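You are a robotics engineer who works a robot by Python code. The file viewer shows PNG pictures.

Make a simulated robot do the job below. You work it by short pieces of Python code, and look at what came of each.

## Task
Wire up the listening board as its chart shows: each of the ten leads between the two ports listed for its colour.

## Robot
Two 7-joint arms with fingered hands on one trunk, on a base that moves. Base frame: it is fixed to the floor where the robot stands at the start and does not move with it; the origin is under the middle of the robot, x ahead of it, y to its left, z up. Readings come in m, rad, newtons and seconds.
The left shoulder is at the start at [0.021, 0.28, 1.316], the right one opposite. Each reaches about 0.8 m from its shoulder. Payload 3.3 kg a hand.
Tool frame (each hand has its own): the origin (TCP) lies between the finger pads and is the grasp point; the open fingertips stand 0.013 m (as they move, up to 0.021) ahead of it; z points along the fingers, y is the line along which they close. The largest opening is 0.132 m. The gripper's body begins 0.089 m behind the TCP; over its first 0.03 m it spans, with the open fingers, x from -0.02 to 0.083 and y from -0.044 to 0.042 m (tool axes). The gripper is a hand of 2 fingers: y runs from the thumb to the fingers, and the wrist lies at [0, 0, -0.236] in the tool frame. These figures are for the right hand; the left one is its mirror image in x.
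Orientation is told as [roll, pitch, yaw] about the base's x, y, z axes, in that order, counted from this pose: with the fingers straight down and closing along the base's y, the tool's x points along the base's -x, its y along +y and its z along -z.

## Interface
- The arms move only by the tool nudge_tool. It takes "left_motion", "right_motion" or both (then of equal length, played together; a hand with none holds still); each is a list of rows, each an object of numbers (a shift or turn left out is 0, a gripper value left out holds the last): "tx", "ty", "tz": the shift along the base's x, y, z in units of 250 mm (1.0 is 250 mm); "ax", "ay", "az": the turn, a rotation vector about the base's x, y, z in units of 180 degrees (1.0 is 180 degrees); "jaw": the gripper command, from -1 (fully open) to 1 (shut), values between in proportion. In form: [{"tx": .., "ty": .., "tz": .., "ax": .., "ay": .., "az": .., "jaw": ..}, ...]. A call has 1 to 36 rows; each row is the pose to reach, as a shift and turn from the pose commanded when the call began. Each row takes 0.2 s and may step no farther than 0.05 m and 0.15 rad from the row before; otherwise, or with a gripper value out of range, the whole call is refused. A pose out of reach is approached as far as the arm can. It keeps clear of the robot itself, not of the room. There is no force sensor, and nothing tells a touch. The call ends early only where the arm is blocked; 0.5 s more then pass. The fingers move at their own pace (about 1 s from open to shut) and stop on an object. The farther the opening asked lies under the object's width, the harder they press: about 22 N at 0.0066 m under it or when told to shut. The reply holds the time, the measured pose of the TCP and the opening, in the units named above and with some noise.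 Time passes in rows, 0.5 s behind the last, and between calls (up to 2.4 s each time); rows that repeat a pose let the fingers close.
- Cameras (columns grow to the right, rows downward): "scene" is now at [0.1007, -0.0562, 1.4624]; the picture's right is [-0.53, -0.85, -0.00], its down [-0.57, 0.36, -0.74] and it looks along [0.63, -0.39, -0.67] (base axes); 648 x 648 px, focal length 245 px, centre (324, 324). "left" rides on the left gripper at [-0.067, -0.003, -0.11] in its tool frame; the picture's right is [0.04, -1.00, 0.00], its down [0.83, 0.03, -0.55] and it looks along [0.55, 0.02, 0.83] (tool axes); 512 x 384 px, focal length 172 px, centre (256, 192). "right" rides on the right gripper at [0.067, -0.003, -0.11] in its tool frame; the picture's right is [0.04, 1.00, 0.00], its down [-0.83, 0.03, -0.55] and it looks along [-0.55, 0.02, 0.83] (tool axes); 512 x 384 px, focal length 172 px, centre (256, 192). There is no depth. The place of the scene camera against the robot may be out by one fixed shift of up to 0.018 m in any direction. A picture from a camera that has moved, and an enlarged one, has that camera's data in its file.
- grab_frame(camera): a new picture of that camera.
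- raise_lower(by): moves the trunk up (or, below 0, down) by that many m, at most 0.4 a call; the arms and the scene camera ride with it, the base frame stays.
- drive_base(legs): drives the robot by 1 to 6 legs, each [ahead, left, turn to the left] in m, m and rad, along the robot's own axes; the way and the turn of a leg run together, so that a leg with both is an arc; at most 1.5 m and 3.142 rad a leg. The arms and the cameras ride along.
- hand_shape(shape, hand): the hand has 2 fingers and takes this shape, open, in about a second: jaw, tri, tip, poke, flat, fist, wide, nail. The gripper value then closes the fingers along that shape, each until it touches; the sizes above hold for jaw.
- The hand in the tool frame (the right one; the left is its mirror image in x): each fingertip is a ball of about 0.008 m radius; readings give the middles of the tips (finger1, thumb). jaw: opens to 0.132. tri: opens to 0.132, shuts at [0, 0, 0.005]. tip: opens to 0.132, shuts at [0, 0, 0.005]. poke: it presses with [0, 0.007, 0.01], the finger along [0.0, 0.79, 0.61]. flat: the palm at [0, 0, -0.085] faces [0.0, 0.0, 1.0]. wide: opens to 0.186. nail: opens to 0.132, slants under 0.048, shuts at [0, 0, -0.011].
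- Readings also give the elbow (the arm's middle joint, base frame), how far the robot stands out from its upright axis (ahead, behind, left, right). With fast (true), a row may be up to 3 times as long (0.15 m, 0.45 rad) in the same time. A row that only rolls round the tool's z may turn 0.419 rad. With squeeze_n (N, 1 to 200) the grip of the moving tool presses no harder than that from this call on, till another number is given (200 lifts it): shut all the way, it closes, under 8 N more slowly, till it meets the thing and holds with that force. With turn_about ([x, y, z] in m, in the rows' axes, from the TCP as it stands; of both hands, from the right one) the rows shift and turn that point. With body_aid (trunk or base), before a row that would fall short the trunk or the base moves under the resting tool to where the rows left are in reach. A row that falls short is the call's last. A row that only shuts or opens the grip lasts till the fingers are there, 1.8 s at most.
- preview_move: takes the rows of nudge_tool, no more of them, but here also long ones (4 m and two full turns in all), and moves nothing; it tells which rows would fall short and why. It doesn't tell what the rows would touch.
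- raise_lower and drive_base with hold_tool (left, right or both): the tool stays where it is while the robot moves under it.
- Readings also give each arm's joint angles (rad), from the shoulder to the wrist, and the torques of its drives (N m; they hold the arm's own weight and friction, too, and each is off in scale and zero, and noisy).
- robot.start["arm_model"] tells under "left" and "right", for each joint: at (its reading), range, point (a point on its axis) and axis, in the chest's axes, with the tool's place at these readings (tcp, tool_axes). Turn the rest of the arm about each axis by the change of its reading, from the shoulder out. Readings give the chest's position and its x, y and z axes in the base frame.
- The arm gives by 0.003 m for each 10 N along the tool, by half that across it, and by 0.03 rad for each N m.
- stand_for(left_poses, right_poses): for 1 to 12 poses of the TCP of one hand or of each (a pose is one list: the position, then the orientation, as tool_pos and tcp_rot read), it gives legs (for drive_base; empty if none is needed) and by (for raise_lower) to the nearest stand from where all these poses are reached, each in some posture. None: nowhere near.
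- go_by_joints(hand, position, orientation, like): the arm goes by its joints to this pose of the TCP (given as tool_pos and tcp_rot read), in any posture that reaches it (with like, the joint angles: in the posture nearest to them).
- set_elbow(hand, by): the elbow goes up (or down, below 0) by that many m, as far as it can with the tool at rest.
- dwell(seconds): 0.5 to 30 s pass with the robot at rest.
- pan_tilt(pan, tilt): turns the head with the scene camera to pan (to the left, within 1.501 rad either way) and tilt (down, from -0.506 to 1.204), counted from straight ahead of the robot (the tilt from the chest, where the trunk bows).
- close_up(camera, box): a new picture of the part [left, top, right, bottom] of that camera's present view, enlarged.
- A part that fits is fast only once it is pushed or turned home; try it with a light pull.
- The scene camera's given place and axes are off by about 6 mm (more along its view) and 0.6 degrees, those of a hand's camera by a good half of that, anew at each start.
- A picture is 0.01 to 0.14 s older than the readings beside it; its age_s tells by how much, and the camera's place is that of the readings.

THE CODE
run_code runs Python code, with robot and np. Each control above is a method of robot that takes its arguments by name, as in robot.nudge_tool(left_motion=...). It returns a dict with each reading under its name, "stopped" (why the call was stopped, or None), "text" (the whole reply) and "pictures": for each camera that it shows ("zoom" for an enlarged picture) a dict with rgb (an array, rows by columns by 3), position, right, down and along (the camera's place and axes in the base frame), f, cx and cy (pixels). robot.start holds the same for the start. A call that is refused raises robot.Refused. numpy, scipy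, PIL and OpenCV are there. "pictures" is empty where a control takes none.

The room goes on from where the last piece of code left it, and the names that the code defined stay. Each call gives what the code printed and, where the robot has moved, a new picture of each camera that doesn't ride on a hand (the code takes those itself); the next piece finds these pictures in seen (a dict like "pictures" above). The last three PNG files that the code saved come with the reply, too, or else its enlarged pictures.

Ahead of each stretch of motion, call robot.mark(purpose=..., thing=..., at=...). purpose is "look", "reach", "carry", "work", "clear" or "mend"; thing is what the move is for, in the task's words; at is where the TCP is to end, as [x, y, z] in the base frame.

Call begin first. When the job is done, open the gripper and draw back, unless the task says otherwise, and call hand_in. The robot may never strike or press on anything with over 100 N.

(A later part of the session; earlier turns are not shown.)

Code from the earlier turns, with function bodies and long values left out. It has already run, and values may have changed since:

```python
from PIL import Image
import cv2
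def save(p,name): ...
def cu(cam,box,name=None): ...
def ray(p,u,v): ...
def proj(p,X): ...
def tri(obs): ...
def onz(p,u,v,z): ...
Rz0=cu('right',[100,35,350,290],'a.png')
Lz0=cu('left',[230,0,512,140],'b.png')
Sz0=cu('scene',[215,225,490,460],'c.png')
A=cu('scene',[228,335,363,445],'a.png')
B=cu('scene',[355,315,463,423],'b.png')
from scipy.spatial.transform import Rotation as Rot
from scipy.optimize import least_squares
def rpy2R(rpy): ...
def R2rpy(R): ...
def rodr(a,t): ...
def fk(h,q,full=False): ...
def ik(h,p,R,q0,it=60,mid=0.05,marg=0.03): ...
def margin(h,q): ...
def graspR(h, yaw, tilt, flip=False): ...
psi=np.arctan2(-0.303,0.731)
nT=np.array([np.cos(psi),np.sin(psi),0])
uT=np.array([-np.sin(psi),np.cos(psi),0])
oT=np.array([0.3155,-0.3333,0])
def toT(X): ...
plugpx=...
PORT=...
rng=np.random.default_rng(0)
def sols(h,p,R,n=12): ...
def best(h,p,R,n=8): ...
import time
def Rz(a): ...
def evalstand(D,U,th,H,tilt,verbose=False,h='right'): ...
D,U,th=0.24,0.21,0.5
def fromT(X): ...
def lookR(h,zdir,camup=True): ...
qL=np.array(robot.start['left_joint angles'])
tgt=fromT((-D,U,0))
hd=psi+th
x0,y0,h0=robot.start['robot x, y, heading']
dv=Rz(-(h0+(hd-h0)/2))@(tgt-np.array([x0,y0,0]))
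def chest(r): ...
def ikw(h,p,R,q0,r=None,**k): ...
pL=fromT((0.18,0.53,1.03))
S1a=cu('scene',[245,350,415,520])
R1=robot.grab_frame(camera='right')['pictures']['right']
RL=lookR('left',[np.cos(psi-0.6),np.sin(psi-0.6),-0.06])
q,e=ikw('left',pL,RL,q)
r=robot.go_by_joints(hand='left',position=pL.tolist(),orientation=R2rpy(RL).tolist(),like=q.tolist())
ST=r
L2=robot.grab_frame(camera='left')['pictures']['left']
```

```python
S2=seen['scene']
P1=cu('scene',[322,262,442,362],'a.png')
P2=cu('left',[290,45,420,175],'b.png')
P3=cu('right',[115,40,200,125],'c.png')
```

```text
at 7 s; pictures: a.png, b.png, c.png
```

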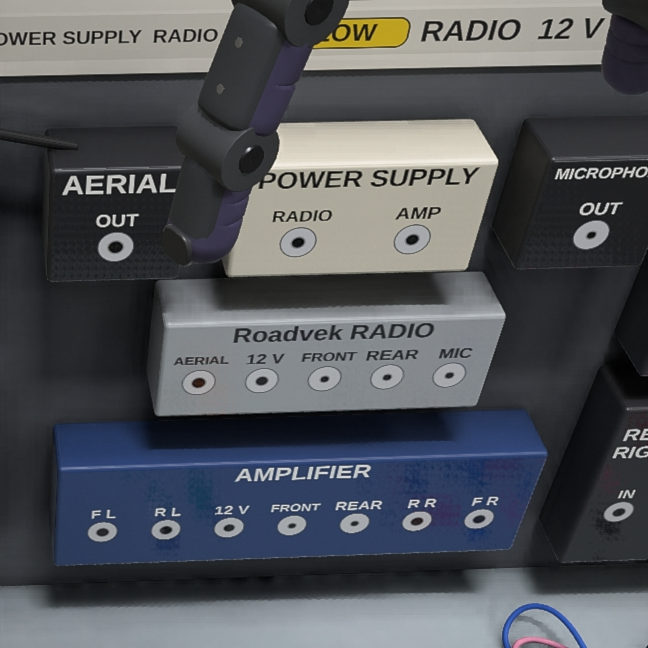

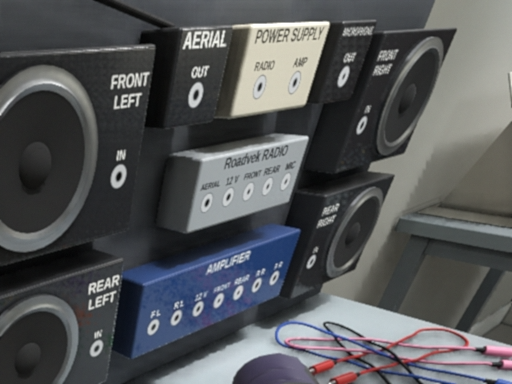

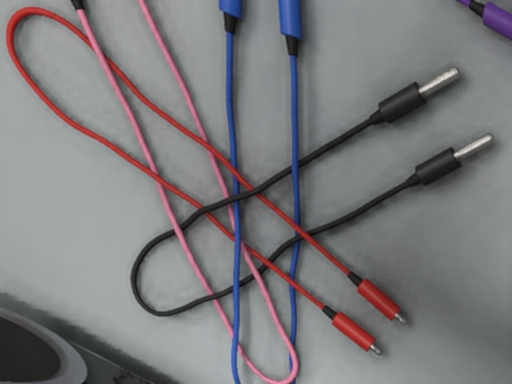

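```python
P4=cu('scene',[400,355,510,455],'a.png')
P5=cu('scene',[272,395,402,515],'b.png')
P6=cu('scene',[400,265,530,365],'c.png')
```

```text
at 7 s; pictures: a.png, b.png, c.png
```

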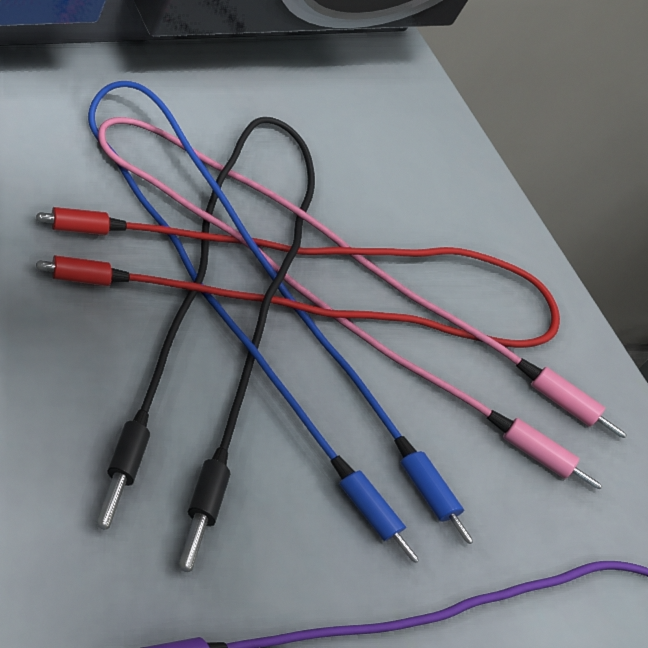

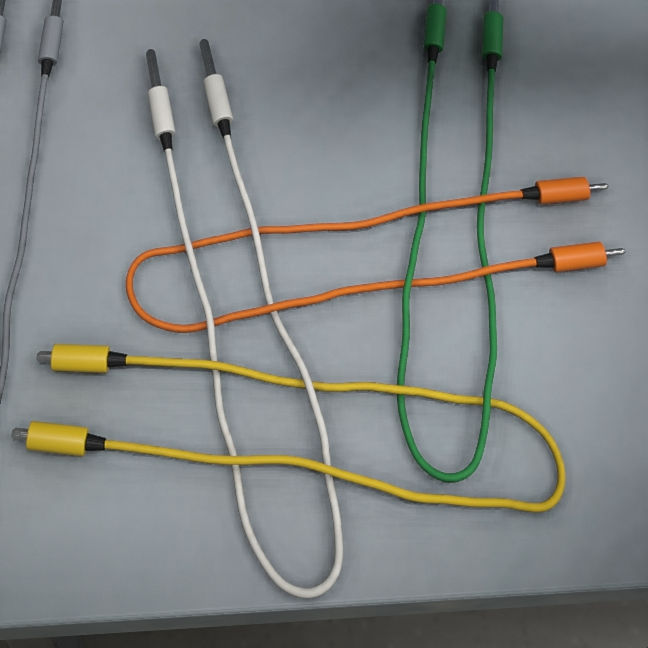

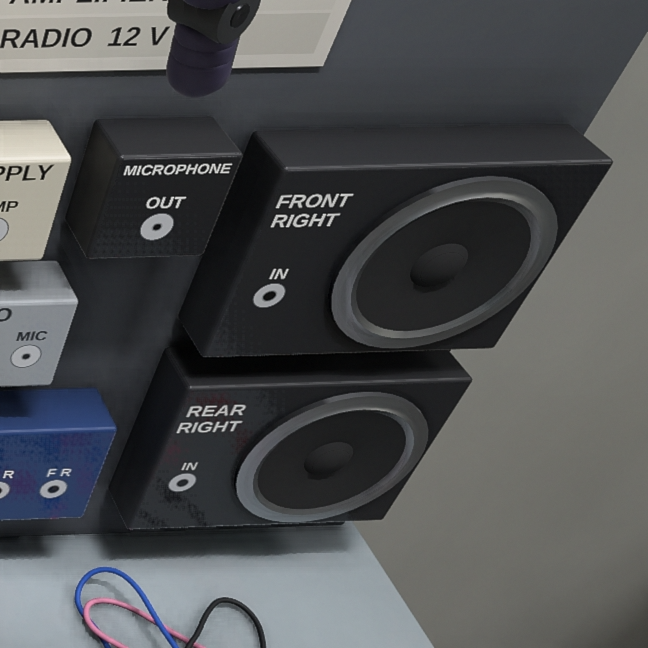

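```python
from scipy import ndimage as ndi
from PIL import ImageDraw
def hole(p,u,v,rad=8):
    g=np.asarray(p['rgb']).astype(float).mean(2);u0,v0=int(round(u)),int(round(v));r=int(rad)
    if u0-r<0 or v0-r<0 or u0+r>=g.shape[1] or v0+r>=g.shape[0]:return None
    w=g[v0-r:v0+r+1,u0-r:u0+r+1];k=4
    w=cv2.resize(w,None,fx=k,fy=k,interpolation=cv2.INTER_CUBIC);n=w.shape[0];c=(n-1)/2
    yy,xx=np.mgrid[:n,:n];rr=np.hypot(xx-c,yy-c)
    hi=np.percentile(w[rr<r*k*0.9],85);lo=w[rr<r*k*0.5].min()
    lab,m=ndi.label(w<(hi+lo)/2);bestc=None
    for i in range(1,m+1):
        M=lab==i
        if M[0].any() or M[-1].any() or M[:,0].any() or M[:,-1].any() or M.sum()<k*k*1.5:continue
        M=ndi.binary_fill_holes(M)
        cx,cy=xx[M].mean(),yy[M].mean();d=np.hypot(cx-c,cy-c)
        if bestc is None or d<bestc[0]:bestc=(d,cx,cy)
    if bestc is None or bestc[0]>r*k*0.65:return None
    return (u0-r+(bestc[1]+0.5)/k, v0-r+(bestc[2]+0.5)/k)   # pixel-corner coordinates
OBS=[]  # (pic, cam, name, u, v, sigma px)
def addports(p,cam,d,rad):
    for k,(u,v) in d.items():
        h=hole(p,u,v,rad)
        if h is None: print('miss',k);continue
        OBS.append((p,cam,k,h[0],h[1],0.7))
addports(P1,'scene',dict(aerial=(115,247),psradio=(298,242),psamp=(412,239),mic=(591,235),rAER=(199,382),r12=(261,381),rFRONT=(324,379),rREAR=(387,377),rMIC=(449,375),aFL=(102,532),aRL=(165,530),a12=(229,527),aFRONT=(291,525),aREAR=(354,523),aRR=(417,521),aFR=(479,519),RR=(619,512)),11)
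addports(P6,'scene',dict(FR=(269,295),RR=(182,482),mic=(157,227)),11)
addports(P2,'left',dict(aerial=(196,95),psradio=(260,86),psamp=(294,82),mic=(343,77),rAER=(207,202),r12=(228,197),rFRONT=(249,191),rREAR=(268,186),rMIC=(286,181),aFL=(153,327),aRL=(177,317),a12=(198,309),aFRONT=(219,300),aREAR=(239,293),aRR=(257,285),aFR=(274,278),RR=(312,261),FR=(362,125),FL=(119,176),RL=(96,348)),7)
addports(Sz0,'scene',dict(aerial=(205,145),psradio=(271,140),psamp=(312,137),FL=(148,183),RL=(160,268),FR=(425,160),RR=(405,243),aFL=(215,264),aRL=(239,261),a12=(263,259),aFRONT=(286,257),aREAR=(309,254),aRR=(332,252),aFR=(355,250),rAER=(243,199),r12=(266,197),rFRONT=(289,195),rREAR=(312,193)),5)
P7=cu('scene',[240,270,350,380],'a.png')
P8=cu('right',[135,130,275,235],'b.png')
P9=cu('left',[360,140,490,240],'c.png')
print(len(OBS))
```

```text
58
at 7 s; pictures: a.png, b.png, c.png
```

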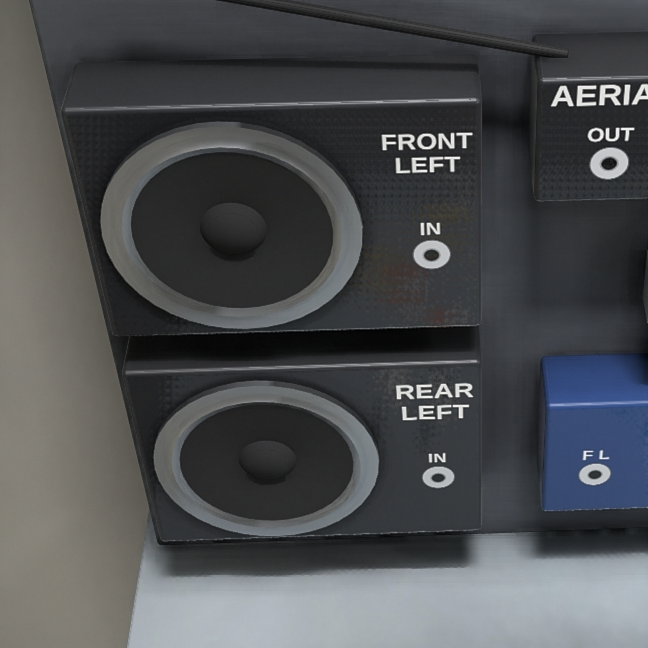

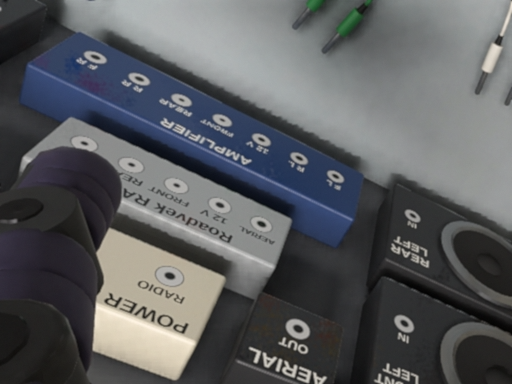

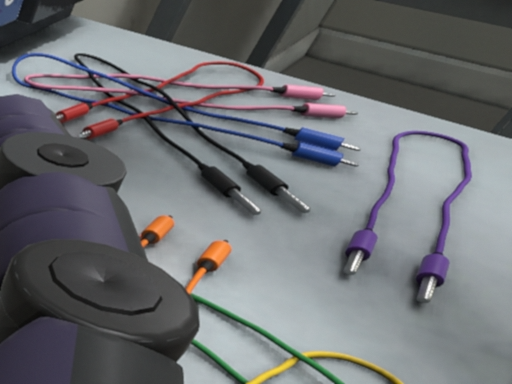

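```python
addports(P7,'scene',dict(FL=(431,254),RL=(438,477),aerial=(609,163),aFL=(595,474)),11)
addports(P8,'right',dict(aFR=(93,58),aRR=(137,79),aREAR=(181,100),aFRONT=(222,121),a12=(261,140),aRL=(299,159),aFL=(335,177),rREAR=(131,164),rFRONT=(175,185),r12=(219,205),rAER=(261,224),psradio=(169,276),aerial=(298,328),RL=(412,216),FL=(404,323)),8)
addports(Rz0,'right',dict(aerial=(258,349),psradio=(216,339),psamp=(189,330),FL=(294,338),RL=(297,289),aFL=(268,279),aFR=(184,252)),4)
def addman(p,cam,d,s=1.5):
    for k,(u,v) in d.items():OBS.append((p,cam,k,u+0.5,v+0.5,s))
addman(P4,'scene',dict(red0=(82,220),red1=(83,270),black0=(129,451),black1=(208,490),blue0=(372,504),blue1=(432,485),pink0=(541,448),pink1=(568,396)))
addman(B,'scene',dict(red0=(92,176),red1=(92,213),black0=(129,340),black1=(194,362),blue0=(326,362),blue1=(375,343),pink0=(463,310),pink1=(488,271),purple0=(162,486),purple1=(193,547)))
addman(P3,'right',dict(red0=(354,330),red1=(378,298),black0=(435,166),black1=(402,103)))
addman(P9,'left',dict(black0=(220,181),black1=(264,178),blue0=(318,153),blue1=(319,138),pink0=(325,110),pink1=(304,92),purple0=(362,244),purple1=(433,269),orange1=(214,256),orange0=(159,229)))
addman(A,'scene',dict(orange0=(566,256),orange1=(577,300),yellow0=(175,406),yellow1=(158,463),white0=(235,226),white1=(283,214),green0=(464,149),green1=(511,151),grey0=(92,185),grey1=(142,182)))
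addman(P5,'scene',dict(orange0=(563,190),orange1=(579,256),yellow0=(79,358),yellow1=(57,438),white0=(162,109),white1=(218,97)))
addman(Lz0,'left',dict(yellow1=(82,27),purple1=(266,139),purple0=(280,116),orange1=(257,50),orange0=(273,20),pink0=(410,112),pink1=(435,102),blue0=(358,103),blue1=(376,106),black0=(327,53),black1=(330,77)),1.0)
addman(Rz0,'right',dict(yellow1=(378,190),yellow0=(367,201),purple1=(239,117),purple0=(237,134),orange1=(266,172),orange0=(262,185),pink0=(134,128),pink1=(121,133),blue0=(180,136),blue1=(165,133)),1.0)
def camM(p): return np.stack([p['right'],p['down'],p['along']],1)
def orth(M):
    u,s,vt=np.linalg.svd(M);return u@vt
CAL={c:np.zeros(6) for c in('scene','left','right')}
def corr(p,cam,c=None,extra=None):
    c=CAL[cam] if c is None else c
    if extra is not None:c=c+extra
    M=orth(camM(p));M2=M@Rot.from_rotvec(c[3:]).as_matrix()
    q=dict(p);q['position']=np.array(p['position'])+M@c[:3];q['right'],q['down'],q['along']=M2.T;return q
PT={}
def BA(verbose=True):
    names=sorted({o[2] for o in OBS});names=[n for n in names if sum(o[2]==n for o in OBS)>=2]
    for n in names:
        if n not in PT:PT[n]=tri([(o[0],o[3],o[4]) for o in OBS if o[2]==n])[0]
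    pics=[];
    for o in OBS:
        if not any(o[0] is p for p,_ in pics):pics.append((o[0],o[1]))
    grp=[[o for o in OBS if o[0] is p and o[2] in names] for p,_ in pics]
    gi=[np.array([names.index(o[2]) for o in g],int) for g in grp];guv=[np.array([[o[3],o[4]] for o in g]).reshape(-1,2) for g in grp];gs=[np.array([o[5] for o in g]) for g in grp]
    cams=['scene','left','right'];sg={'scene':[.005,.005,.008,.008,.008,.008],'left':[.003]*3+[.005]*3,'right':[.003]*3+[.005]*3}
    sp=np.array([.0005]*3+[.001]*3)
    isplug=np.array([n[-1] in '01' and n[:-1] in plugpx for n in names])
    def f(x):
        C=x[:18].reshape(3,6);X=x[18:18+3*len(names)].reshape(-1,3);E=x[18+3*len(names):-1].reshape(-1,6);res=[]
        for i,(p,cam) in enumerate(pics):
            if len(gi[i]):res.append(((proj(corr(p,cam,C[cams.index(cam)],E[i]),X[gi[i]])-guv[i])/gs[i][:,None]).ravel())
        res+= [C[j]/np.array(sg[c]) for j,c in enumerate(cams)]+[(E/sp).ravel(),(X[isplug,2]-x[-1])/0.0007]
        return np.concatenate(res)
    x0=np.r_[np.concatenate([CAL[c] for c in cams]),np.concatenate([PT[n] for n in names]),np.zeros(6*len(pics)),0.757]
    s=least_squares(f,x0,loss='soft_l1',f_scale=2,x_scale=0.001,max_nfev=25)
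    x=s.x
    for j,c in enumerate(cams):CAL[c]=x[6*j:6*j+6]
    for i,n in enumerate(names):PT[n]=x[18+3*i:21+3*i]
    cov=np.linalg.inv(s.jac.T@s.jac);sd=np.sqrt(np.diag(cov))
    if verbose:
        print('rms',np.sqrt(np.mean(s.fun**2)),'plug z',x[-1],sd[-1])
        for j,c in enumerate(cams):print(c,CAL[c],sd[6*j:6*j+6])
    return names
t=time.time();names=BA()
for n in names:print(n,PT[n],toT(PT[n]))
print(time.time()-t)
```

```text
miss RL
rms 0.3241017644065153 plug z 0.7487918291927591 0.002722143664440173
scene [ 0.0014 -0.0029 -0.005  -0.0008 -0.0005 -0.0033] [0.0025 0.0023 0.0019 0.0027 0.0027 0.002 ]
left [-0.0027 -0.0008  0.0007 -0.0038 -0.0095 -0.0005] [0.0021 0.0021 0.0019 0.0029 0.002  0.0023]
right [-0.0002 -0.0015  0.006  -0.0079 -0.0045  0.0032] [0.0022 0.0021 0.0016 0.0027 0.0031 0.0023]
FL [ 0.7841 -0.2995  1.0115] [0.4199 0.2106 1.0115]
FR [ 0.6212 -0.6852  1.0105] [ 0.4171 -0.208   1.0105]
RL [ 0.7841 -0.299   0.8466] [0.4197 0.2111 0.8466]
RR [ 0.6213 -0.685   0.8456] [ 0.4171 -0.2078  0.8456]
a12 [ 0.7182 -0.4552  0.8443] [0.4187 0.0415 0.8443]
aFL [ 0.7493 -0.3818  0.8444] [0.4193 0.1213 0.8444]
aFR [ 0.6561 -0.6023  0.8439] [ 0.4177 -0.118   0.8439]
aFRONT [ 0.7026 -0.4921  0.8441] [0.4184 0.0016 0.8441]
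aREAR [ 0.6872 -0.5289  0.8439] [ 0.4183 -0.0383  0.8439]
aRL [ 0.7336 -0.4185  0.8443] [0.4189 0.0814 0.8443]
aRR [ 0.6716 -0.5656  0.844 ] [ 0.4179 -0.0782  0.844 ]
aerial [ 0.751  -0.3778  1.0643] [0.4193 0.1257 1.0643]
black0 [ 0.4518 -0.5006  0.7487] [ 0.19   -0.1023  0.7487]
black1 [ 0.4196 -0.5219  0.7486] [ 0.1684 -0.1344  0.7486]
blue0 [ 0.3788 -0.589   0.7491] [ 0.1564 -0.212   0.7491]
blue1 [ 0.3729 -0.624   0.7487] [ 0.1644 -0.2466  0.7487]
mic [ 0.654  -0.6071  1.0638] [ 0.4175 -0.1233  1.0638]
orange0 [ 0.4954 -0.3969  0.749 ] [0.1906 0.0101 0.749 ]
orange1 [ 0.4604 -0.3822  0.7486] [0.1526 0.0103 0.7486]
pink0 [ 0.3619 -0.6897  0.7489] [ 0.1793 -0.3115  0.7489]
pink1 [ 0.3743 -0.7268  0.7489] [ 0.205  -0.341   0.7489]
psamp [ 0.6908 -0.52    1.064 ] [ 0.4182 -0.0287  1.064 ]
psradio [ 0.7142 -0.465   1.0641] [0.4187 0.031  1.0641]
purple0 [ 0.368  -0.4515  0.7487] [ 0.0937 -0.0891  0.7487]
purple1 [ 0.3317 -0.4408  0.7486] [ 0.0561 -0.0931  0.7486]
r12 [ 0.7166 -0.4593  0.9682] [0.4187 0.0372 0.9682]
rAER [ 0.7305 -0.4262  0.9683] [0.419  0.0731 0.9683]
rFRONT [ 0.7026 -0.4924  0.9681] [0.4185 0.0013 0.9681]
rMIC [ 0.6747 -0.5584  0.9679] [ 0.418  -0.0704  0.9679]
rREAR [ 0.6886 -0.5254  0.968 ] [ 0.4182 -0.0346  0.968 ]
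red0 [ 0.5678 -0.5692  0.7488] [ 0.3235 -0.1213  0.7488]
red1 [ 0.5424 -0.5482  0.7488] [ 0.2919 -0.1116  0.7488]
white0 [ 0.6476 -0.2011  0.7488] [0.2562 0.2493 0.7488]
white1 [ 0.6394 -0.2364  0.7488] [0.2621 0.2136 0.7488]
yellow0 [ 0.5341 -0.1067  0.7488] [0.1151 0.2931 0.7488]
yellow1 [ 0.5028 -0.0833  0.7488] [0.0773 0.3026 0.7488]
5.030092477798462
at 7 s; pictures: none, as the robot has not moved
```

```python
a=cu('scene',[345,422,385,462],'a.png')
b=cu('scene',[412,368,462,418],'b.png')
c=cu('left',[358,145,423,194],'c.png')
```

```text
at 7 s; pictures: a.png, b.png, c.png
```

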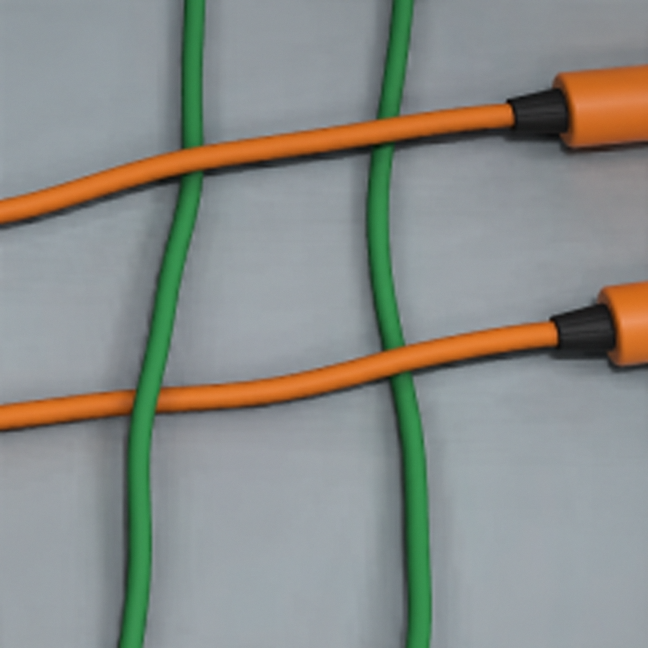

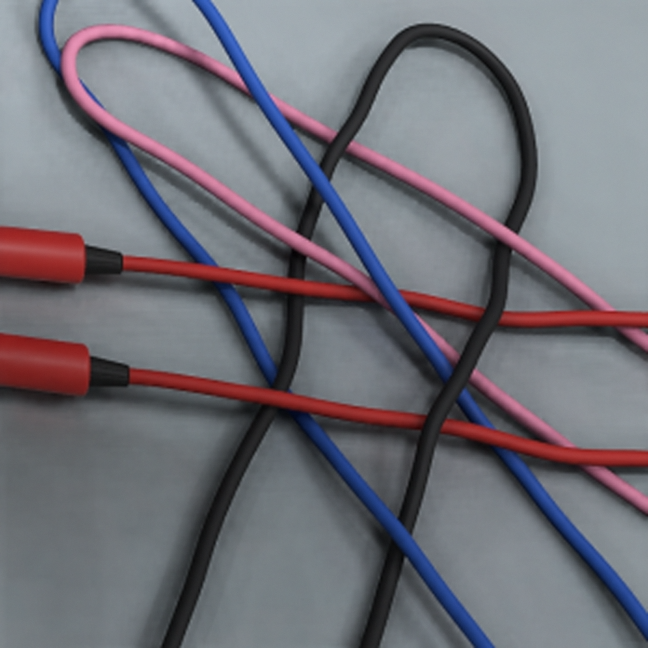

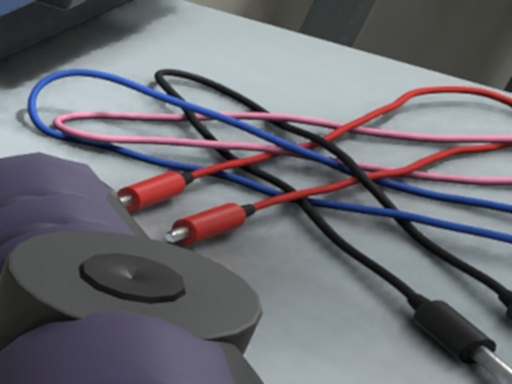

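```python
PSI=np.arctan2(*( (PT['FL']-PT['FR'])[[1,0]]))-np.pi/2;print('board heading',PSI)
NB=np.array([np.cos(PSI),np.sin(PSI),0]);UB=np.array([-np.sin(PSI),np.cos(PSI),0]);ZB=np.array([0,0,1.])
TILT=np.radians(32)
def jawv(w): return float(np.clip(1-w/0.066,-1,1))
Ac=corr(A,'scene')
g0=onz(Ac,464,149,0.749);g0t=onz(Ac,468,112,0.749);d=g0t-g0;yaw=np.arctan2(d[1],d[0]);print(g0,yaw,toT(g0))
Rg=graspR('right',yaw,TILT);pre=g0-Rg[:,2]*0.13
qR=np.array(ST['right_joint angles'])
q,e=ikw('right',pre,Rg,[0.3,0.76,-1.0,1.5,-0.26,-1.1,0.5]);print(q,e)
c,Rc=chest(ST)
for s in np.linspace(0,1,11):
    p,R,P,Ax=fk('right',qR+(q-qR)*s,True);print(toT(c+Rc@p),toT(c+Rc@P[3]),toT(c+Rc@P[5]),R[:,2])
```

```text
board heading -0.3996016893360337
[ 0.6229 -0.3872  0.749 ] -0.6406188397720649 [0.3046 0.068  0.749 ]
[ 0.0816  0.6047 -0.5769  1.9808 -0.3521 -1.5902  0.1905] 4.1478479425075395e-16
[0.148  0.0896 1.2972] [ 0.053  -0.1067  1.5578] [0.1478 0.0894 1.5335] [ 0.0092  0.0002 -1.    ]
[0.2227 0.0701 1.2787] [ 0.0652 -0.1556  1.5262] [0.1883 0.0333 1.5096] [ 0.2102  0.0668 -0.9754]
[0.2886 0.0468 1.2528] [ 0.0737 -0.1977  1.4848] [ 0.2198 -0.0173  1.4696] [ 0.3927  0.0987 -0.9143]
[0.343  0.0221 1.2177] [ 0.0785 -0.2307  1.4352] [ 0.2416 -0.0573  1.4158] [ 0.5445  0.0898 -0.834 ]
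[ 0.383  -0.0005  1.1726] [ 0.0799 -0.2529  1.3797] [ 0.2529 -0.0824  1.3521] [ 0.6555  0.0411 -0.754 ]
[ 0.4063 -0.0169  1.1184] [ 0.0779 -0.2629  1.3206] [ 0.2537 -0.0897  1.2835] [ 0.7197 -0.0384 -0.6932]
[ 0.4107 -0.0232  1.0574] [ 0.0728 -0.2603  1.2609] [ 0.2443 -0.078   1.2159] [ 0.735  -0.1333 -0.6648]
[ 0.3953 -0.0161  0.9945] [ 0.0647 -0.245   1.2034] [ 0.2249 -0.0483  1.155 ] [ 0.7036 -0.2257 -0.6738]
[0.3601 0.0056 0.9358] [ 0.0538 -0.218   1.1508] [ 0.1965 -0.003   1.1061] [ 0.631  -0.2992 -0.7158]
[0.3065 0.0406 0.8885] [ 0.0403 -0.1807  1.1055] [0.1599 0.0534 1.0734] [ 0.5251 -0.3442 -0.7783]
[0.2378 0.0848 0.8592] [ 0.0242 -0.135   1.0696] [0.1163 0.1155 1.0596] [ 0.3959 -0.36   -0.8448]
at 7 s; pictures: none, as the robot has not moved
```

```python
CMD={'right':[np.array(ST['right_tool_pos']),rpy2R(ST['right_tcp_rot']),-1.0],'left':[pL.copy(),RL.copy(),-1.0]}
CMD['right'][0]=np.mean([np.array(x) for x in ([0.4881,-0.3096,1.2953],[0.4881,-0.3085,1.2968])],0)
from scipy.spatial.transform import Slerp
def plan(h,wps,v=0.035,w=0.12,ease=True,blend=0.0):
    """wps: list of (pos,R,jaw[,speed]); returns list of absolute (pos,R,jaw), eased at both ends"""
    p0,R0,j0=CMD[h];K=[(p0,R0,j0)];L=[0.]
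    for wp in wps:
        p=np.array(wp[0],float) if wp[0] is not None else K[-1][0];R=wp[1] if wp[1] is not None else K[-1][1];j=wp[2] if len(wp)>2 and wp[2] is not None else K[-1][2]
        vv=wp[3] if len(wp)>3 else v
        n=max(np.linalg.norm(p-K[-1][0])/vv,np.linalg.norm(Rot.from_matrix(R@K[-1][1].T).as_rotvec())/w,1e-3)
        K.append((p,R,j));L.append(L[-1]+n)
    T=L[-1]
    if ease and T>2.5:
        n=int(np.ceil(T+1.0));st=np.ones(n);st[0]=st[-1]=0.5
    else: n=max(1,int(np.ceil(T-1e-6)));st=np.ones(n)
    s=np.cumsum(st)/st.sum()*T;s=np.clip(s,0,T)
    sl=Slerp(L,Rot.from_matrix([k[1] for k in K]));P=np.array([k[0] for k in K]);J=[k[2] for k in K]
    return [(np.array([np.interp(x,L,P[:,i]) for i in range(3)]),sl(x).as_matrix(),float(np.interp(x,L,J))) for x in s]
def torows(h,path):
    p0,R0,_=CMD[h];rows=[]
    for p,R,j in path:
        t=(p-p0)/0.25;a=Rot.from_matrix(R@R0.T).as_rotvec()/np.pi
        rows.append(dict(tx=float(t[0]),ty=float(t[1]),tz=float(t[2]),ax=float(a[0]),ay=float(a[1]),az=float(a[2]),jaw=float(j)))
    return rows
def pose(r,h='right'): return np.array(r[h+'_tool_pos']),rpy2R(r[h+'_tcp_rot'])
def run(h,path,quiet=False,**kw):
    global ST
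    for i in range(0,len(path),36):
        seg=path[i:i+36]
        r=robot.nudge_tool(**{h+'_motion':torows(h,seg)},**kw);ST=r
        CMD[h]=[seg[-1][0].copy(),seg[-1][1].copy(),seg[-1][2]]
        if r['stopped']:
            print('STOPPED',r['stopped']);p,R=pose(r,h);print('cmd',CMD[h][0],'meas',p);CMD[h][0],CMD[h][1]=p,R;break
    p,R=pose(r,h)
    if not quiet:print('t',r['clock'],'n',len(path),'T',toT(p),'err mm',np.round((p-CMD[h][0])*1000,1),'rot',np.round(Rot.from_matrix(R@CMD[h][1].T).as_rotvec(),3),'gap',r[h+'_finger_gap'],'q',np.round(r[h+'_joint angles'],2))
    return r
def mv(h,wps,v=0.035,w=0.12,**kw): return run(h,plan(h,wps,v,w),**kw)
def pv(h,wps,v=0.035,w=0.12):
    path=plan(h,wps,v,w)
    if len(path)>36:path=[path[int(i)] for i in np.linspace(0,len(path)-1,36)]
    r=robot.preview_move(**{h+'_motion':torows(h,path)});return r['text']
def simq(h,path,q=None):
    q=np.array(ST[h+'_joint angles']) if q is None else q;out=[]
    for p,R,j in path:
        q,e=ikw(h,p,R,q,it=14,mid=0.03);out.append((q,e))
    return out
pre=g0-Rg[:,2]*0.085
print(pv('right',[(pre,Rg,jawv(0.026))]))
for q,e in simq('right',plan('right',[(pre,Rg,jawv(0.026))])):print(np.round(q,2),round(e,4))
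```

```text
right hand would fall short: row 10, 11, 12, 13, 14, 15 (row 10: joint 1, 2 at its end (1 is at the shoulder); short by 0.004 m and 0.017 rad; another posture of the arm reaches the last pose; with body_aid the robot looks for a place from which the rows are in reach)
right fingertips at the last pose, as now bent (base frame): [[0.632, -0.302, 0.818], [0.543, -0.421, 0.818]]
[-0.23  2.54  0.86  2.03 -1.34  0.96  1.17] 0.0
[-0.25  2.5   0.8   2.16 -1.2   0.84  1.35] 0.0
[-0.29  2.48  0.76  2.25 -1.12  0.69  1.49] 0.0
[-0.35  2.48  0.72  2.33 -1.06  0.53  1.61] 0.0
[-0.44  2.48  0.68  2.38 -1.02  0.36  1.71] 0.0
[-0.55  2.51  0.65  2.42 -0.99  0.18  1.8 ] 0.0
[-0.68  2.54  0.63  2.42 -0.98  0.    1.88] 0.0
[-0.85  2.54  0.67  2.41 -1.03 -0.17  1.96] 0.0
[-1.03  2.54  0.71  2.36 -1.09 -0.32  2.03] 0.0
[-1.12  2.54  0.65  2.3  -1.03 -0.44  2.03] 0.0139
[-1.12  2.54  0.49  2.25 -0.84 -0.51  1.95] 0.0443
[-1.12  2.54  0.36  2.21 -0.66 -0.55  1.89] 0.0786
[-1.12  2.54  0.26  2.17 -0.53 -0.57  1.86] 0.1161
[-1.12  2.54  0.29  2.17 -0.59 -0.59  1.93] 0.1525
[-1.12  2.54  0.25  2.15 -0.54 -0.59  1.92] 0.1722
at 7 s; pictures: scene
```

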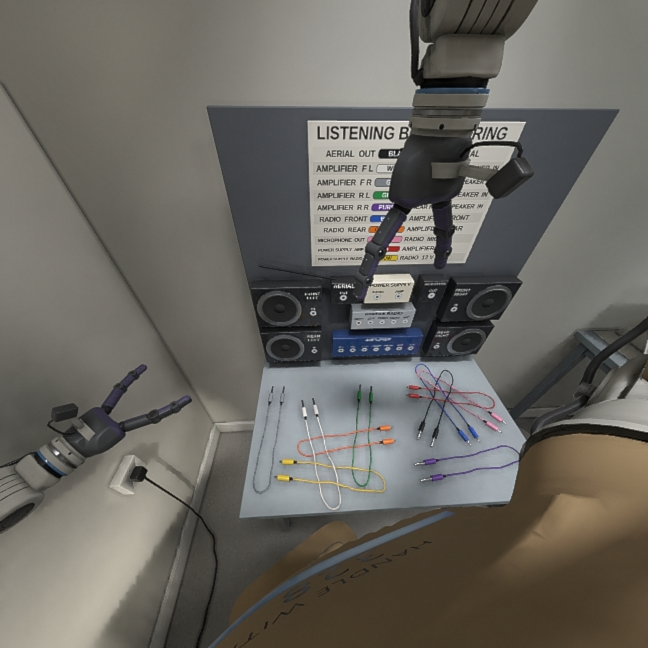

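```python
pre=g0-Rg[:,2]*0.14
def jpath(qa,qb,n=15):
    c,Rc=chest(ST);return np.array([toT(c+Rc@fk('right',qa+(qb-qa)*s)[0]) for s in np.linspace(0,1,n)])
res=[]
for k in range(12):
    qg,e=ikw('right',pre,Rg,np.array([0.3,0.76,-1.0,1.5,-0.26,-1.1,0.5])+rng.normal(0,0.5,7),mid=0.0 if k else 0.05)
    if e<1e-4:
        P=jpath(qR,qg);print(np.round(qg,2),P[:,0].max().round(3),P[:,2].min().round(3))
qg,e=ikw('right',pre,Rg,[0.3,0.76,-1.0,1.5,-0.26,-1.1,0.5])
for pT,tl in [((0.16,0.03,1.08),0.3),((0.18,0.0,1.08),0.4),((0.2,0.0,1.05),0.45)]:
    pm=fromT(pT);Rm=graspR('right',-0.3,tl)
    for k in range(3):
        qm,e=ikw('right',pm,Rm,(qR+qg)/2+rng.normal(0,0.15,7)*(k>0),mid=0.01)
        P=jpath(qR,qm);P2=jpath(qm,qg);print(pT,np.round(qm,2),round(e,4),P[:,0].max().round(3),P2[:,0].max().round(3),P2[:,2].min().round(3))
```

```text
[ 0.12  0.66 -0.73  2.03  0.01 -1.62 -0.02] 0.425 0.868
[ 0.16  0.69 -0.83  2.02  0.18 -1.62 -0.11] 0.432 0.868
[ 0.15  0.68 -0.81  2.02  0.14 -1.62 -0.09] 0.43 0.868
[ 0.07  0.6  -0.58  2.02 -0.3  -1.63  0.14] 0.411 0.868
[ 0.06  0.27 -0.11  1.93 -1.42 -1.73  0.71] 0.362 0.867
[ 0.15  0.68 -0.8   2.02  0.13 -1.62 -0.08] 0.43 0.868
[ 0.07  0.6  -0.58  2.02 -0.29 -1.63  0.14] 0.412 0.868
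[ 0.24  0.72 -1.01  2.02  0.48 -1.63 -0.27] 0.445 0.868
[ 1.33  0.49 -2.13  1.93 -1.44 -0.86  2.39] 0.249 0.848
[ 1.36  0.47 -2.17  1.93 -1.4  -0.85  2.41] 0.248 0.847
[ 0.26  0.73 -1.03  2.01  0.52 -1.63 -0.29] 0.446 0.868
[ 0.06  0.26 -0.1   1.93 -1.44 -1.73  0.72] 0.361 0.867
(0.16, 0.03, 1.08) [-0.43  2.54  0.24  2.48 -0.72  0.02  1.77] 0.0605 0.217 0.354 0.868
(0.16, 0.03, 1.08) [-0.43  2.54  0.24  2.48 -0.72  0.02  1.77] 0.0605 0.217 0.354 0.868
(0.16, 0.03, 1.08) [-0.43  2.54  0.24  2.48 -0.72  0.02  1.77] 0.0605 0.217 0.354 0.868
(0.18, 0.0, 1.08) [-0.33  2.54 -0.05  2.48 -0.55 -0.11  1.57] 0.0684 0.238 0.346 0.868
(0.18, 0.0, 1.08) [-0.33  2.54 -0.05  2.48 -0.55 -0.11  1.57] 0.0684 0.238 0.346 0.868
(0.18, 0.0, 1.08) [-0.33  2.54 -0.05  2.48 -0.55 -0.11  1.57] 0.0684 0.238 0.346 0.868
(0.2, 0.0, 1.05) [-0.51  2.54 -0.09  2.48 -0.46 -0.36  1.56] 0.0521 0.253 0.336 0.868
(0.2, 0.0, 1.05) [-0.51  2.54 -0.09  2.48 -0.46 -0.36  1.56] 0.0521 0.253 0.336 0.868
(0.2, 0.0, 1.05) [-0.51  2.54 -0.09  2.48 -0.46 -0.36  1.56] 0.0521 0.253 0.336 0.868
at 7 s; pictures: none, as the robot has not moved
```

```python
from scipy.optimize import minimize
def cost(qm):
    P=np.vstack([jpath(qR,qm,8),jpath(qm,qg,8)]);m=margin('right',qm)
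    return np.linalg.norm(np.diff(P,axis=0),axis=1).sum()+50*np.sum(np.maximum(P[:,0]-0.27,0)**2)+0.1*np.sum((qm-(qR+qg)/2)**2)+20*np.sum(np.maximum(0.15-m,0)**2)
s=minimize(cost,(qR+qg)/2,method='BFGS',options=dict(maxiter=40));qm=s.x;print(qm)
c,Rc=chest(ST)
for qa,qb in((qR,qm),(qm,qg)):
  for s in np.linspace(0,1,6):
    p,R,P,Ax=fk('right',qa+(qb-qa)*s,True);print(toT(c+Rc@p),toT(c+Rc@P[3]),toT(c+Rc@P[5]),R[:,2])
pm,Rm=fk('right',qm);pm=c+Rc@pm;Rm=Rc@Rm;print(pm,R2rpy(Rm))
```

```text
[-0.4905  1.0897  0.2115  2.1936 -0.7168 -0.2225  0.6093]
[0.148  0.0896 1.2972] [ 0.053  -0.1067  1.5578] [0.1478 0.0894 1.5335] [ 0.0092  0.0002 -1.    ]
[0.207  0.0722 1.2425] [ 0.0846 -0.1685  1.5013] [0.2033 0.0246 1.474 ] [ 0.1182  0.169  -0.9785]
[0.2437 0.0637 1.174 ] [ 0.0965 -0.2193  1.4284] [ 0.2319 -0.0285  1.3912] [ 0.2377  0.3188 -0.9175]
[0.2575 0.0656 1.1014] [ 0.0866 -0.2547  1.3465] [ 0.2307 -0.0632  1.2977] [ 0.3667  0.4241 -0.828 ]
[0.2507 0.0767 1.0329] [ 0.0553 -0.2716  1.2638] [ 0.2017 -0.0752  1.2071] [ 0.4952  0.4652 -0.7337]
[0.2262 0.0948 0.9735] [ 0.0057 -0.268   1.1886] [ 0.1519 -0.064   1.132 ] [ 0.6027  0.4396 -0.666 ]
[0.2262 0.0948 0.9735] [ 0.0057 -0.268   1.1886] [ 0.1519 -0.064   1.132 ] [ 0.6027  0.4396 -0.666 ]
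[0.2569 0.0852 0.9428] [ 0.0016 -0.2516  1.1584] [ 0.1469 -0.0418  1.1091] [ 0.6713  0.2492 -0.6981]
[0.2713 0.0778 0.9138] [ 0.0014 -0.2295  1.13  ] [ 0.141  -0.0111  1.0898] [ 0.6697  0.0665 -0.7396]
[0.2702 0.0755 0.8891] [ 0.005  -0.2022  1.1047] [0.1337 0.0269 1.0758] [ 0.6116 -0.0959 -0.7854]
[0.2561 0.0788 0.8726] [ 0.0116 -0.1704  1.0837] [0.1241 0.0703 1.0685] [ 0.5141 -0.236  -0.8246]
[0.2327 0.0861 0.8677] [ 0.0206 -0.135   1.0681] [0.1112 0.1168 1.0681] [ 0.3959 -0.36   -0.8448]
[ 0.5607 -0.3323  0.9735] [ 0.7846 -0.3245 -0.5211]
at 7 s; pictures: none, as the robot has not moved
```

```python
robot.mark(purpose='reach',thing='green lead, first plug',at=g0.tolist())
r=robot.go_by_joints(hand='right',position=pm.tolist(),orientation=R2rpy(Rm).tolist(),like=qm.tolist());ST=r;print(r['text'])
CMD['right']=[pm.copy(),Rm.copy(),-1.0]
def gf(cam,name=None):
    p=robot.grab_frame(camera=cam)['pictures'][cam]
    if name:save(p,name)
    return p
PORTS=list(PORT.keys())
def box_around(p,X,size,cam):
    u,v=proj(p,X);H,W=p['rgb'].shape[:2];w=size;h=size*H/W
    l=int(np.clip(round(u-w/2),0,W-w));t=int(np.clip(round(v-h/2),0,H-h));return [l,t,l+int(w),t+int(h)]
def autoports(cam,names=None,size=170,base=None,show=None,add=True,tol=None):
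    """zoom on ports and add hole centres to OBS"""
    base=base or gf(cam);bc=corr(base,cam);H,W=base['rgb'].shape[:2]
    todo=[n for n in (names or PORTS) if (PT[n]-bc['position'])@bc['along']>0.05 and 8<proj(bc,PT[n])[0]<W-8 and 8<proj(bc,PT[n])[1]<H-8];out={}
    while todo:
        uv=proj(bc,np.array([PT[n] for n in todo]));i=np.argmin(uv[:,0]+uv[:,1]*0.01)
        near=(np.abs(uv[:,0]-uv[i,0])<size*0.8)&(np.abs(uv[:,1]-uv[i,1])<size*0.3)
        cen=np.mean([PT[n] for n,m in zip(todo,near) if m],0);cuv=(uv[near].min(0)+uv[near].max(0))/2
        h=size*H/W;l=int(np.clip(cuv[0]-size/2,0,W-size));t=int(np.clip(cuv[1]-h/2,0,H-h))
        z=cu(cam,[l,t,l+size,t+int(h)]);zc=corr(z,cam)
        for n in [n for n,m in zip(todo,near) if m]:
            todo.remove(n);u,v=proj(zc,PT[n]);dist=(PT[n]-zc['position'])@zc['along'];rad=max(4,z['f']*0.0075/dist)
            hh=hole(z,u,v,rad)
            if hh is None:continue
            err=np.hypot(hh[0]-u,hh[1]-v)*dist/z['f']
            if tol and err>tol:continue
            out[n]=(z,hh,err)
            if add:OBS.append((z,cam,n,hh[0],hh[1],0.7))
    return out
R3=gf('right');o=autoports('right',base=R3,add=False);print({k:round(v[2]*1000,1) for k,v in o.items()});save(R3,'a.png')
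```

```text
clock: 10.6
left_tool_pos: [0.685, 0.086, 1.0315]
left_tcp_rot: [-0.041, -1.512, -0.948]
left_finger_gap: 0.132
left_shape: jaw
left_fingertips: [[-0.0002, 0.0739, 0.0049], [0.0, -0.0749, 0.0048]]
left_joint angles: [0.513, 0.374, -0.419, 1.225, -0.822, 0.314, 1.929]
left_joint torques: [11.68, 2.65, 2.97, 5.07, 0.59, 0.7, -0.13]
left_elbow: [0.3147, 0.3454, 1.0927]
right_tool_pos: [0.5593, -0.3317, 0.9729]
right_tcp_rot: [0.785, -0.325, -0.519]
right_finger_gap: 0.1318
right_shape: jaw
right_fingertips: [[-0.0005, 0.0744, 0.0046], [0.0001, -0.0741, 0.0052]]
right_joint angles: [-0.485, 1.087, 0.194, 2.197, -0.707, -0.232, 0.604]
right_joint torques: [3.38, 7.93, 4.48, 2.53, 0.99, 0.21, 0.08]
right_elbow: [0.2171, -0.5838, 1.1896]
trunk travel left (down, up): [-0.597, 0.163]
robot x, y, heading: [0.1736, -0.0438, 0.109]
stands out: [0.6, 0.312, 0.443, 0.616]
chest position: [0.1792, -0.0463, 1.3175]
chest axes: [[0.9944, 0.1056, -0.0074], [-0.1056, 0.9944, 0.001], [0.0074, -0.0002, 1.0]]
head pan, tilt: [-0.559, 0.735]
{'aRR': np.float64(2.1), 'aFR': np.float64(1.9), 'aFL': np.float64(2.4), 'aRL': np.float64(2.4), 'a12': np.float64(2.3), 'rAER': np.float64(2.3), 'r12': np.float64(2.3), 'RL': np.float64(2.4), 'aerial': np.float64(2.2), 'FL': np.float64(2.1)}
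at 11 s; pictures: scene, a.png
```

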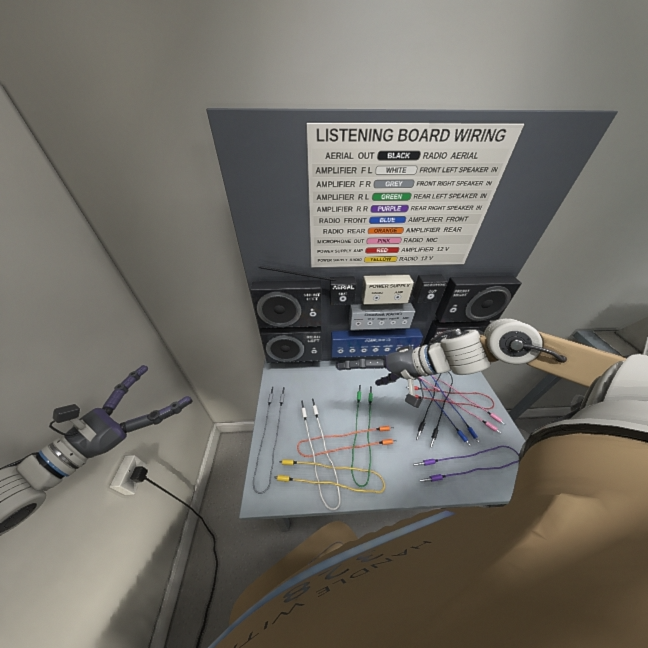

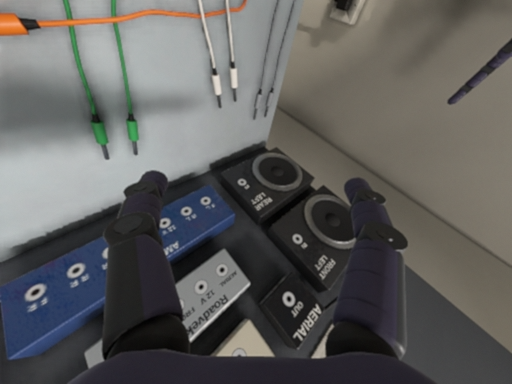

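```python
for n,(z,hh,e) in o.items():OBS.append((z,'right',n,hh[0],hh[1],0.7))
ch=cu('scene',[300,115,530,275],'a.png')
pre=g0-Rg[:,2]*0.075
r=mv('right',[(pre,Rg,jawv(0.027))]);print(r['right_fingertips'])
R4=gf('right','b.png');o=autoports('right',base=R4,tol=0.005);print({k:round(v[2]*1000,1) for k,v in o.items()})
G1=cu('right',box_around(R4,g0,128,'right'),'c.png')
```

```text
t 13.0 n 9 T [0.2648 0.0774 0.8145] err mm [-1.2  0.2  1.9] rot [ 0.002 -0.005  0.003] gap 0.0295 q [ 0.26  0.69 -0.8   1.74 -0.48 -1.38  0.48]
[[-0.0002, 0.0178, 0.0041], [0.0, -0.0236, 0.0033]]
{'RR': np.float64(1.0), 'aFRONT': np.float64(1.0), 'aREAR': np.float64(1.0), 'aRR': np.float64(1.0), 'aFR': np.float64(0.2), 'rREAR': np.float64(0.8), 'RL': np.float64(0.7), 'aFL': np.float64(0.9), 'aRL': np.float64(1.0), 'a12': np.float64(1.0)}
at 13 s; pictures: scene, a.png, b.png, c.png
```

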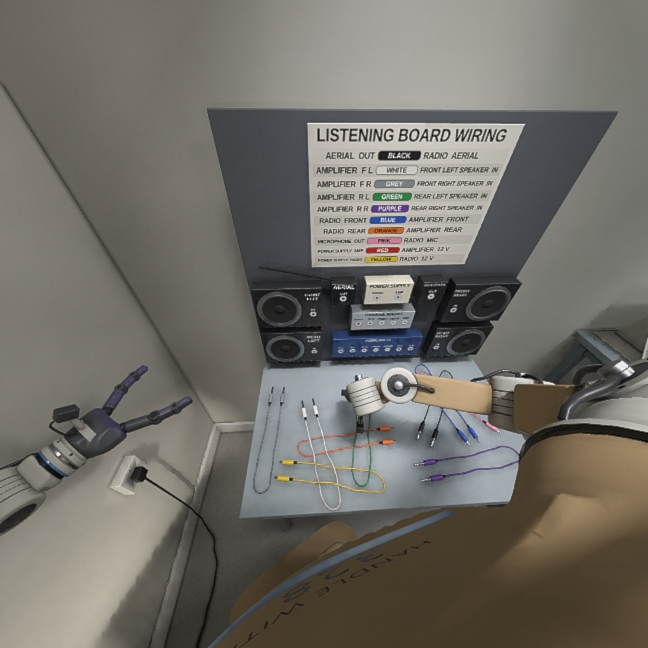

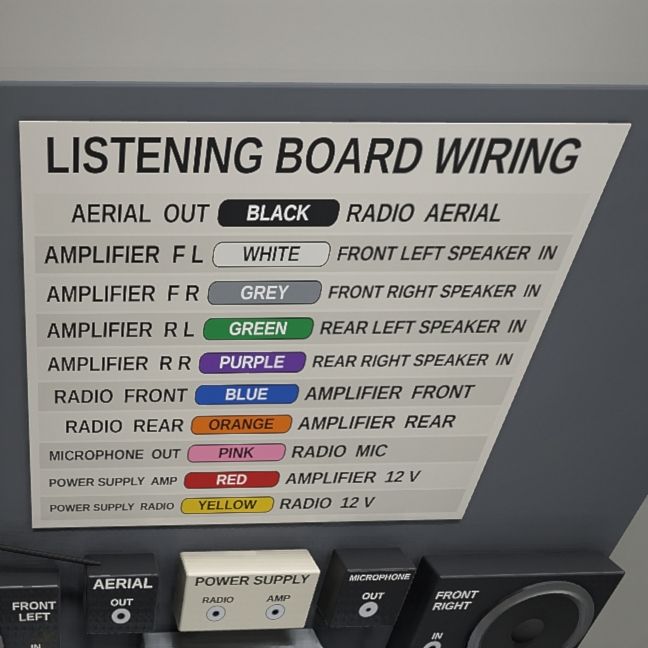

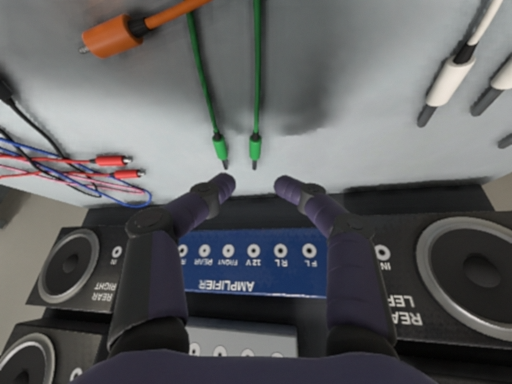

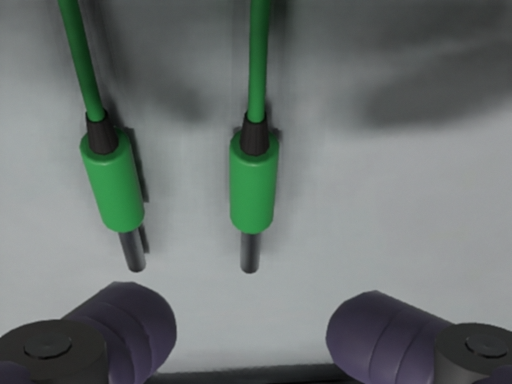

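```python
r=robot.grab_frame(camera='right');print([k for k in r.keys()]);print(r['text'])
names=BA()
for n in ['RL','aRL','aFL','FL','FR','RR','white0','orange0']:print(n,PT[n],toT(PT[n]))
def frame_from(d):
    d=d/np.linalg.norm(d);a=np.cross(ZB,d);a/=np.linalg.norm(a);return d,a,np.cross(d,a)
def ypdir(yaw,pit): return np.array([np.cos(yaw)*np.cos(pit),np.sin(yaw)*np.cos(pit),np.sin(pit)])
# shape: rb body radius, lb body length, rp pin radius, lp pin length ; c = middle of the body
def contour(pc,c,d,sh,n=10):
    rb,lb,rp,lp=sh[:4];o=np.array(pc['position']);w=o-c;wp=w-d*(w@d);dist=np.linalg.norm(wp);e1=wp/dist;e2=np.cross(d,e1)
    P=[];Nn=[];tag=[]
    def side(r,s0,s1,m,t):
        ca=r/dist;sa=np.sqrt(1-ca*ca)
        for sg in(1,-1):
            nn=e1*ca+e2*sa*sg
            for s in np.linspace(s0,s1,m):P.append(c+d*s+nn*r);Nn.append(e2*sg);tag.append(t)
    side(rb,-lb/2+0.002,lb/2-0.002,n,'body')
    for sg,t in((1,'front'),(-1,'rear')):
        vis=(w@d-sg*lb/2)*sg>0   # this end face is seen
        for a in np.radians([-65,-50,-35,35,50,65] ):
            rad=(-e1 if vis else e1)*np.cos(a)+e2*np.sin(a)
            P.append(c+d*sg*(lb/2-0.0003)+rad*(rb-0.0003));Nn.append(d*sg*np.cos(a)+e2*np.sin(a)*abs(w@d)/np.linalg.norm(w));tag.append(t)
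    hid=0 if w@d>lb/2 else (rb)*(lb/2-w@d)/max(dist-rb,1e-3)
    if hid+0.001<lp-rp: side(rp,lb/2+hid+0.001,lb/2+lp-rp,5,'pin')
    hid2=0 if w@d>lb/2 else (rb-rp)*(lb/2-w@d)/max(dist-rb,1e-3)
    if hid2<lp-0.002:
        cc=c+d*(lb/2+lp-rp);v=(o-cc)/np.linalg.norm(o-cc);f1=d-v*(d@v);f1/=np.linalg.norm(f1);f2=np.cross(v,f1)
        for a in np.radians([-40,0,40]):
            nn=f1*np.cos(a)+f2*np.sin(a);P.append(cc+nn*rp);Nn.append(nn);tag.append('tip')
    P=np.array(P);Nn=np.array(Nn);uv=proj(pc,P);nv=proj(pc,P+Nn*1e-4)-uv;nv/=np.linalg.norm(nv,axis=1)[:,None]
    return uv,nv,tag
def overlay(p,cam,plugs,name,pts=None,scale=1.5,flip=False):
    pc=corr(p,cam);im=Image.fromarray(np.asarray(p['rgb']).astype(np.uint8));im=im.resize((int(im.width*scale),int(im.height*scale)),Image.BICUBIC);dr=ImageDraw.Draw(im)
    for c,d,sh in plugs:
        uv,nv,tag=contour(pc,c,d,sh)
        for u,v in uv*scale:dr.ellipse([u-1.2,v-1.2,u+1.2,v+1.2],fill=(255,0,255))
    for X in (pts if pts is not None else []):
        u,v=proj(pc,X)*scale;dr.line([u-5,v,u+5,v],fill=(0,255,255));dr.line([u,v-5,u,v+5],fill=(0,255,255))
    if name:im.save(name)
    return im
Gl=cu('left',box_around(gf('left'),g0,85,'left'),'b.png')
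sh=[0.007,0.03,0.003,0.024]
overlay(G1,'right',[(g0,ypdir(yaw,0),sh)],'a.png')
overlay(S1a,'scene',[(g0,ypdir(yaw,0),sh)],'c.png');
```

```text
['stopped', 'text', 'taken', 'pictures']
taken
rms 0.3180395836772777 plug z 0.747416479443873 0.0015900633765286681
scene [ 0.0016 -0.0012 -0.0047  0.0001  0.0006 -0.0037] [0.0017 0.0019 0.0015 0.0023 0.002  0.0016]
left [-0.0023  0.0002  0.0021 -0.0034 -0.0086 -0.0008] [0.0014 0.0016 0.0015 0.0027 0.0018 0.0018]
right [ 0.     -0.0034  0.0063 -0.0086 -0.0062  0.0032] [0.001  0.001  0.0009 0.0017 0.002  0.0017]
RL [ 0.7839 -0.3     0.845 ] [0.4199 0.2101 0.845 ]
aRL [ 0.7333 -0.4198  0.8429] [0.4191 0.0801 0.8429]
aFL [ 0.749  -0.383   0.8429] [0.4195 0.1201 0.8429]
FL [ 0.7839 -0.3006  1.0099] [0.4202 0.2096 1.0099]
FR [ 0.6207 -0.6868  1.0093] [ 0.4173 -0.2097  1.0093]
RR [ 0.6205 -0.6863  0.8446] [ 0.4169 -0.2094  0.8446]
white0 [ 0.6469 -0.2021  0.7475] [0.2559 0.2481 0.7475]
orange0 [ 0.4946 -0.398   0.7475] [0.1903 0.0088 0.7475]
at 13 s; pictures: b.png, a.png, c.png
```

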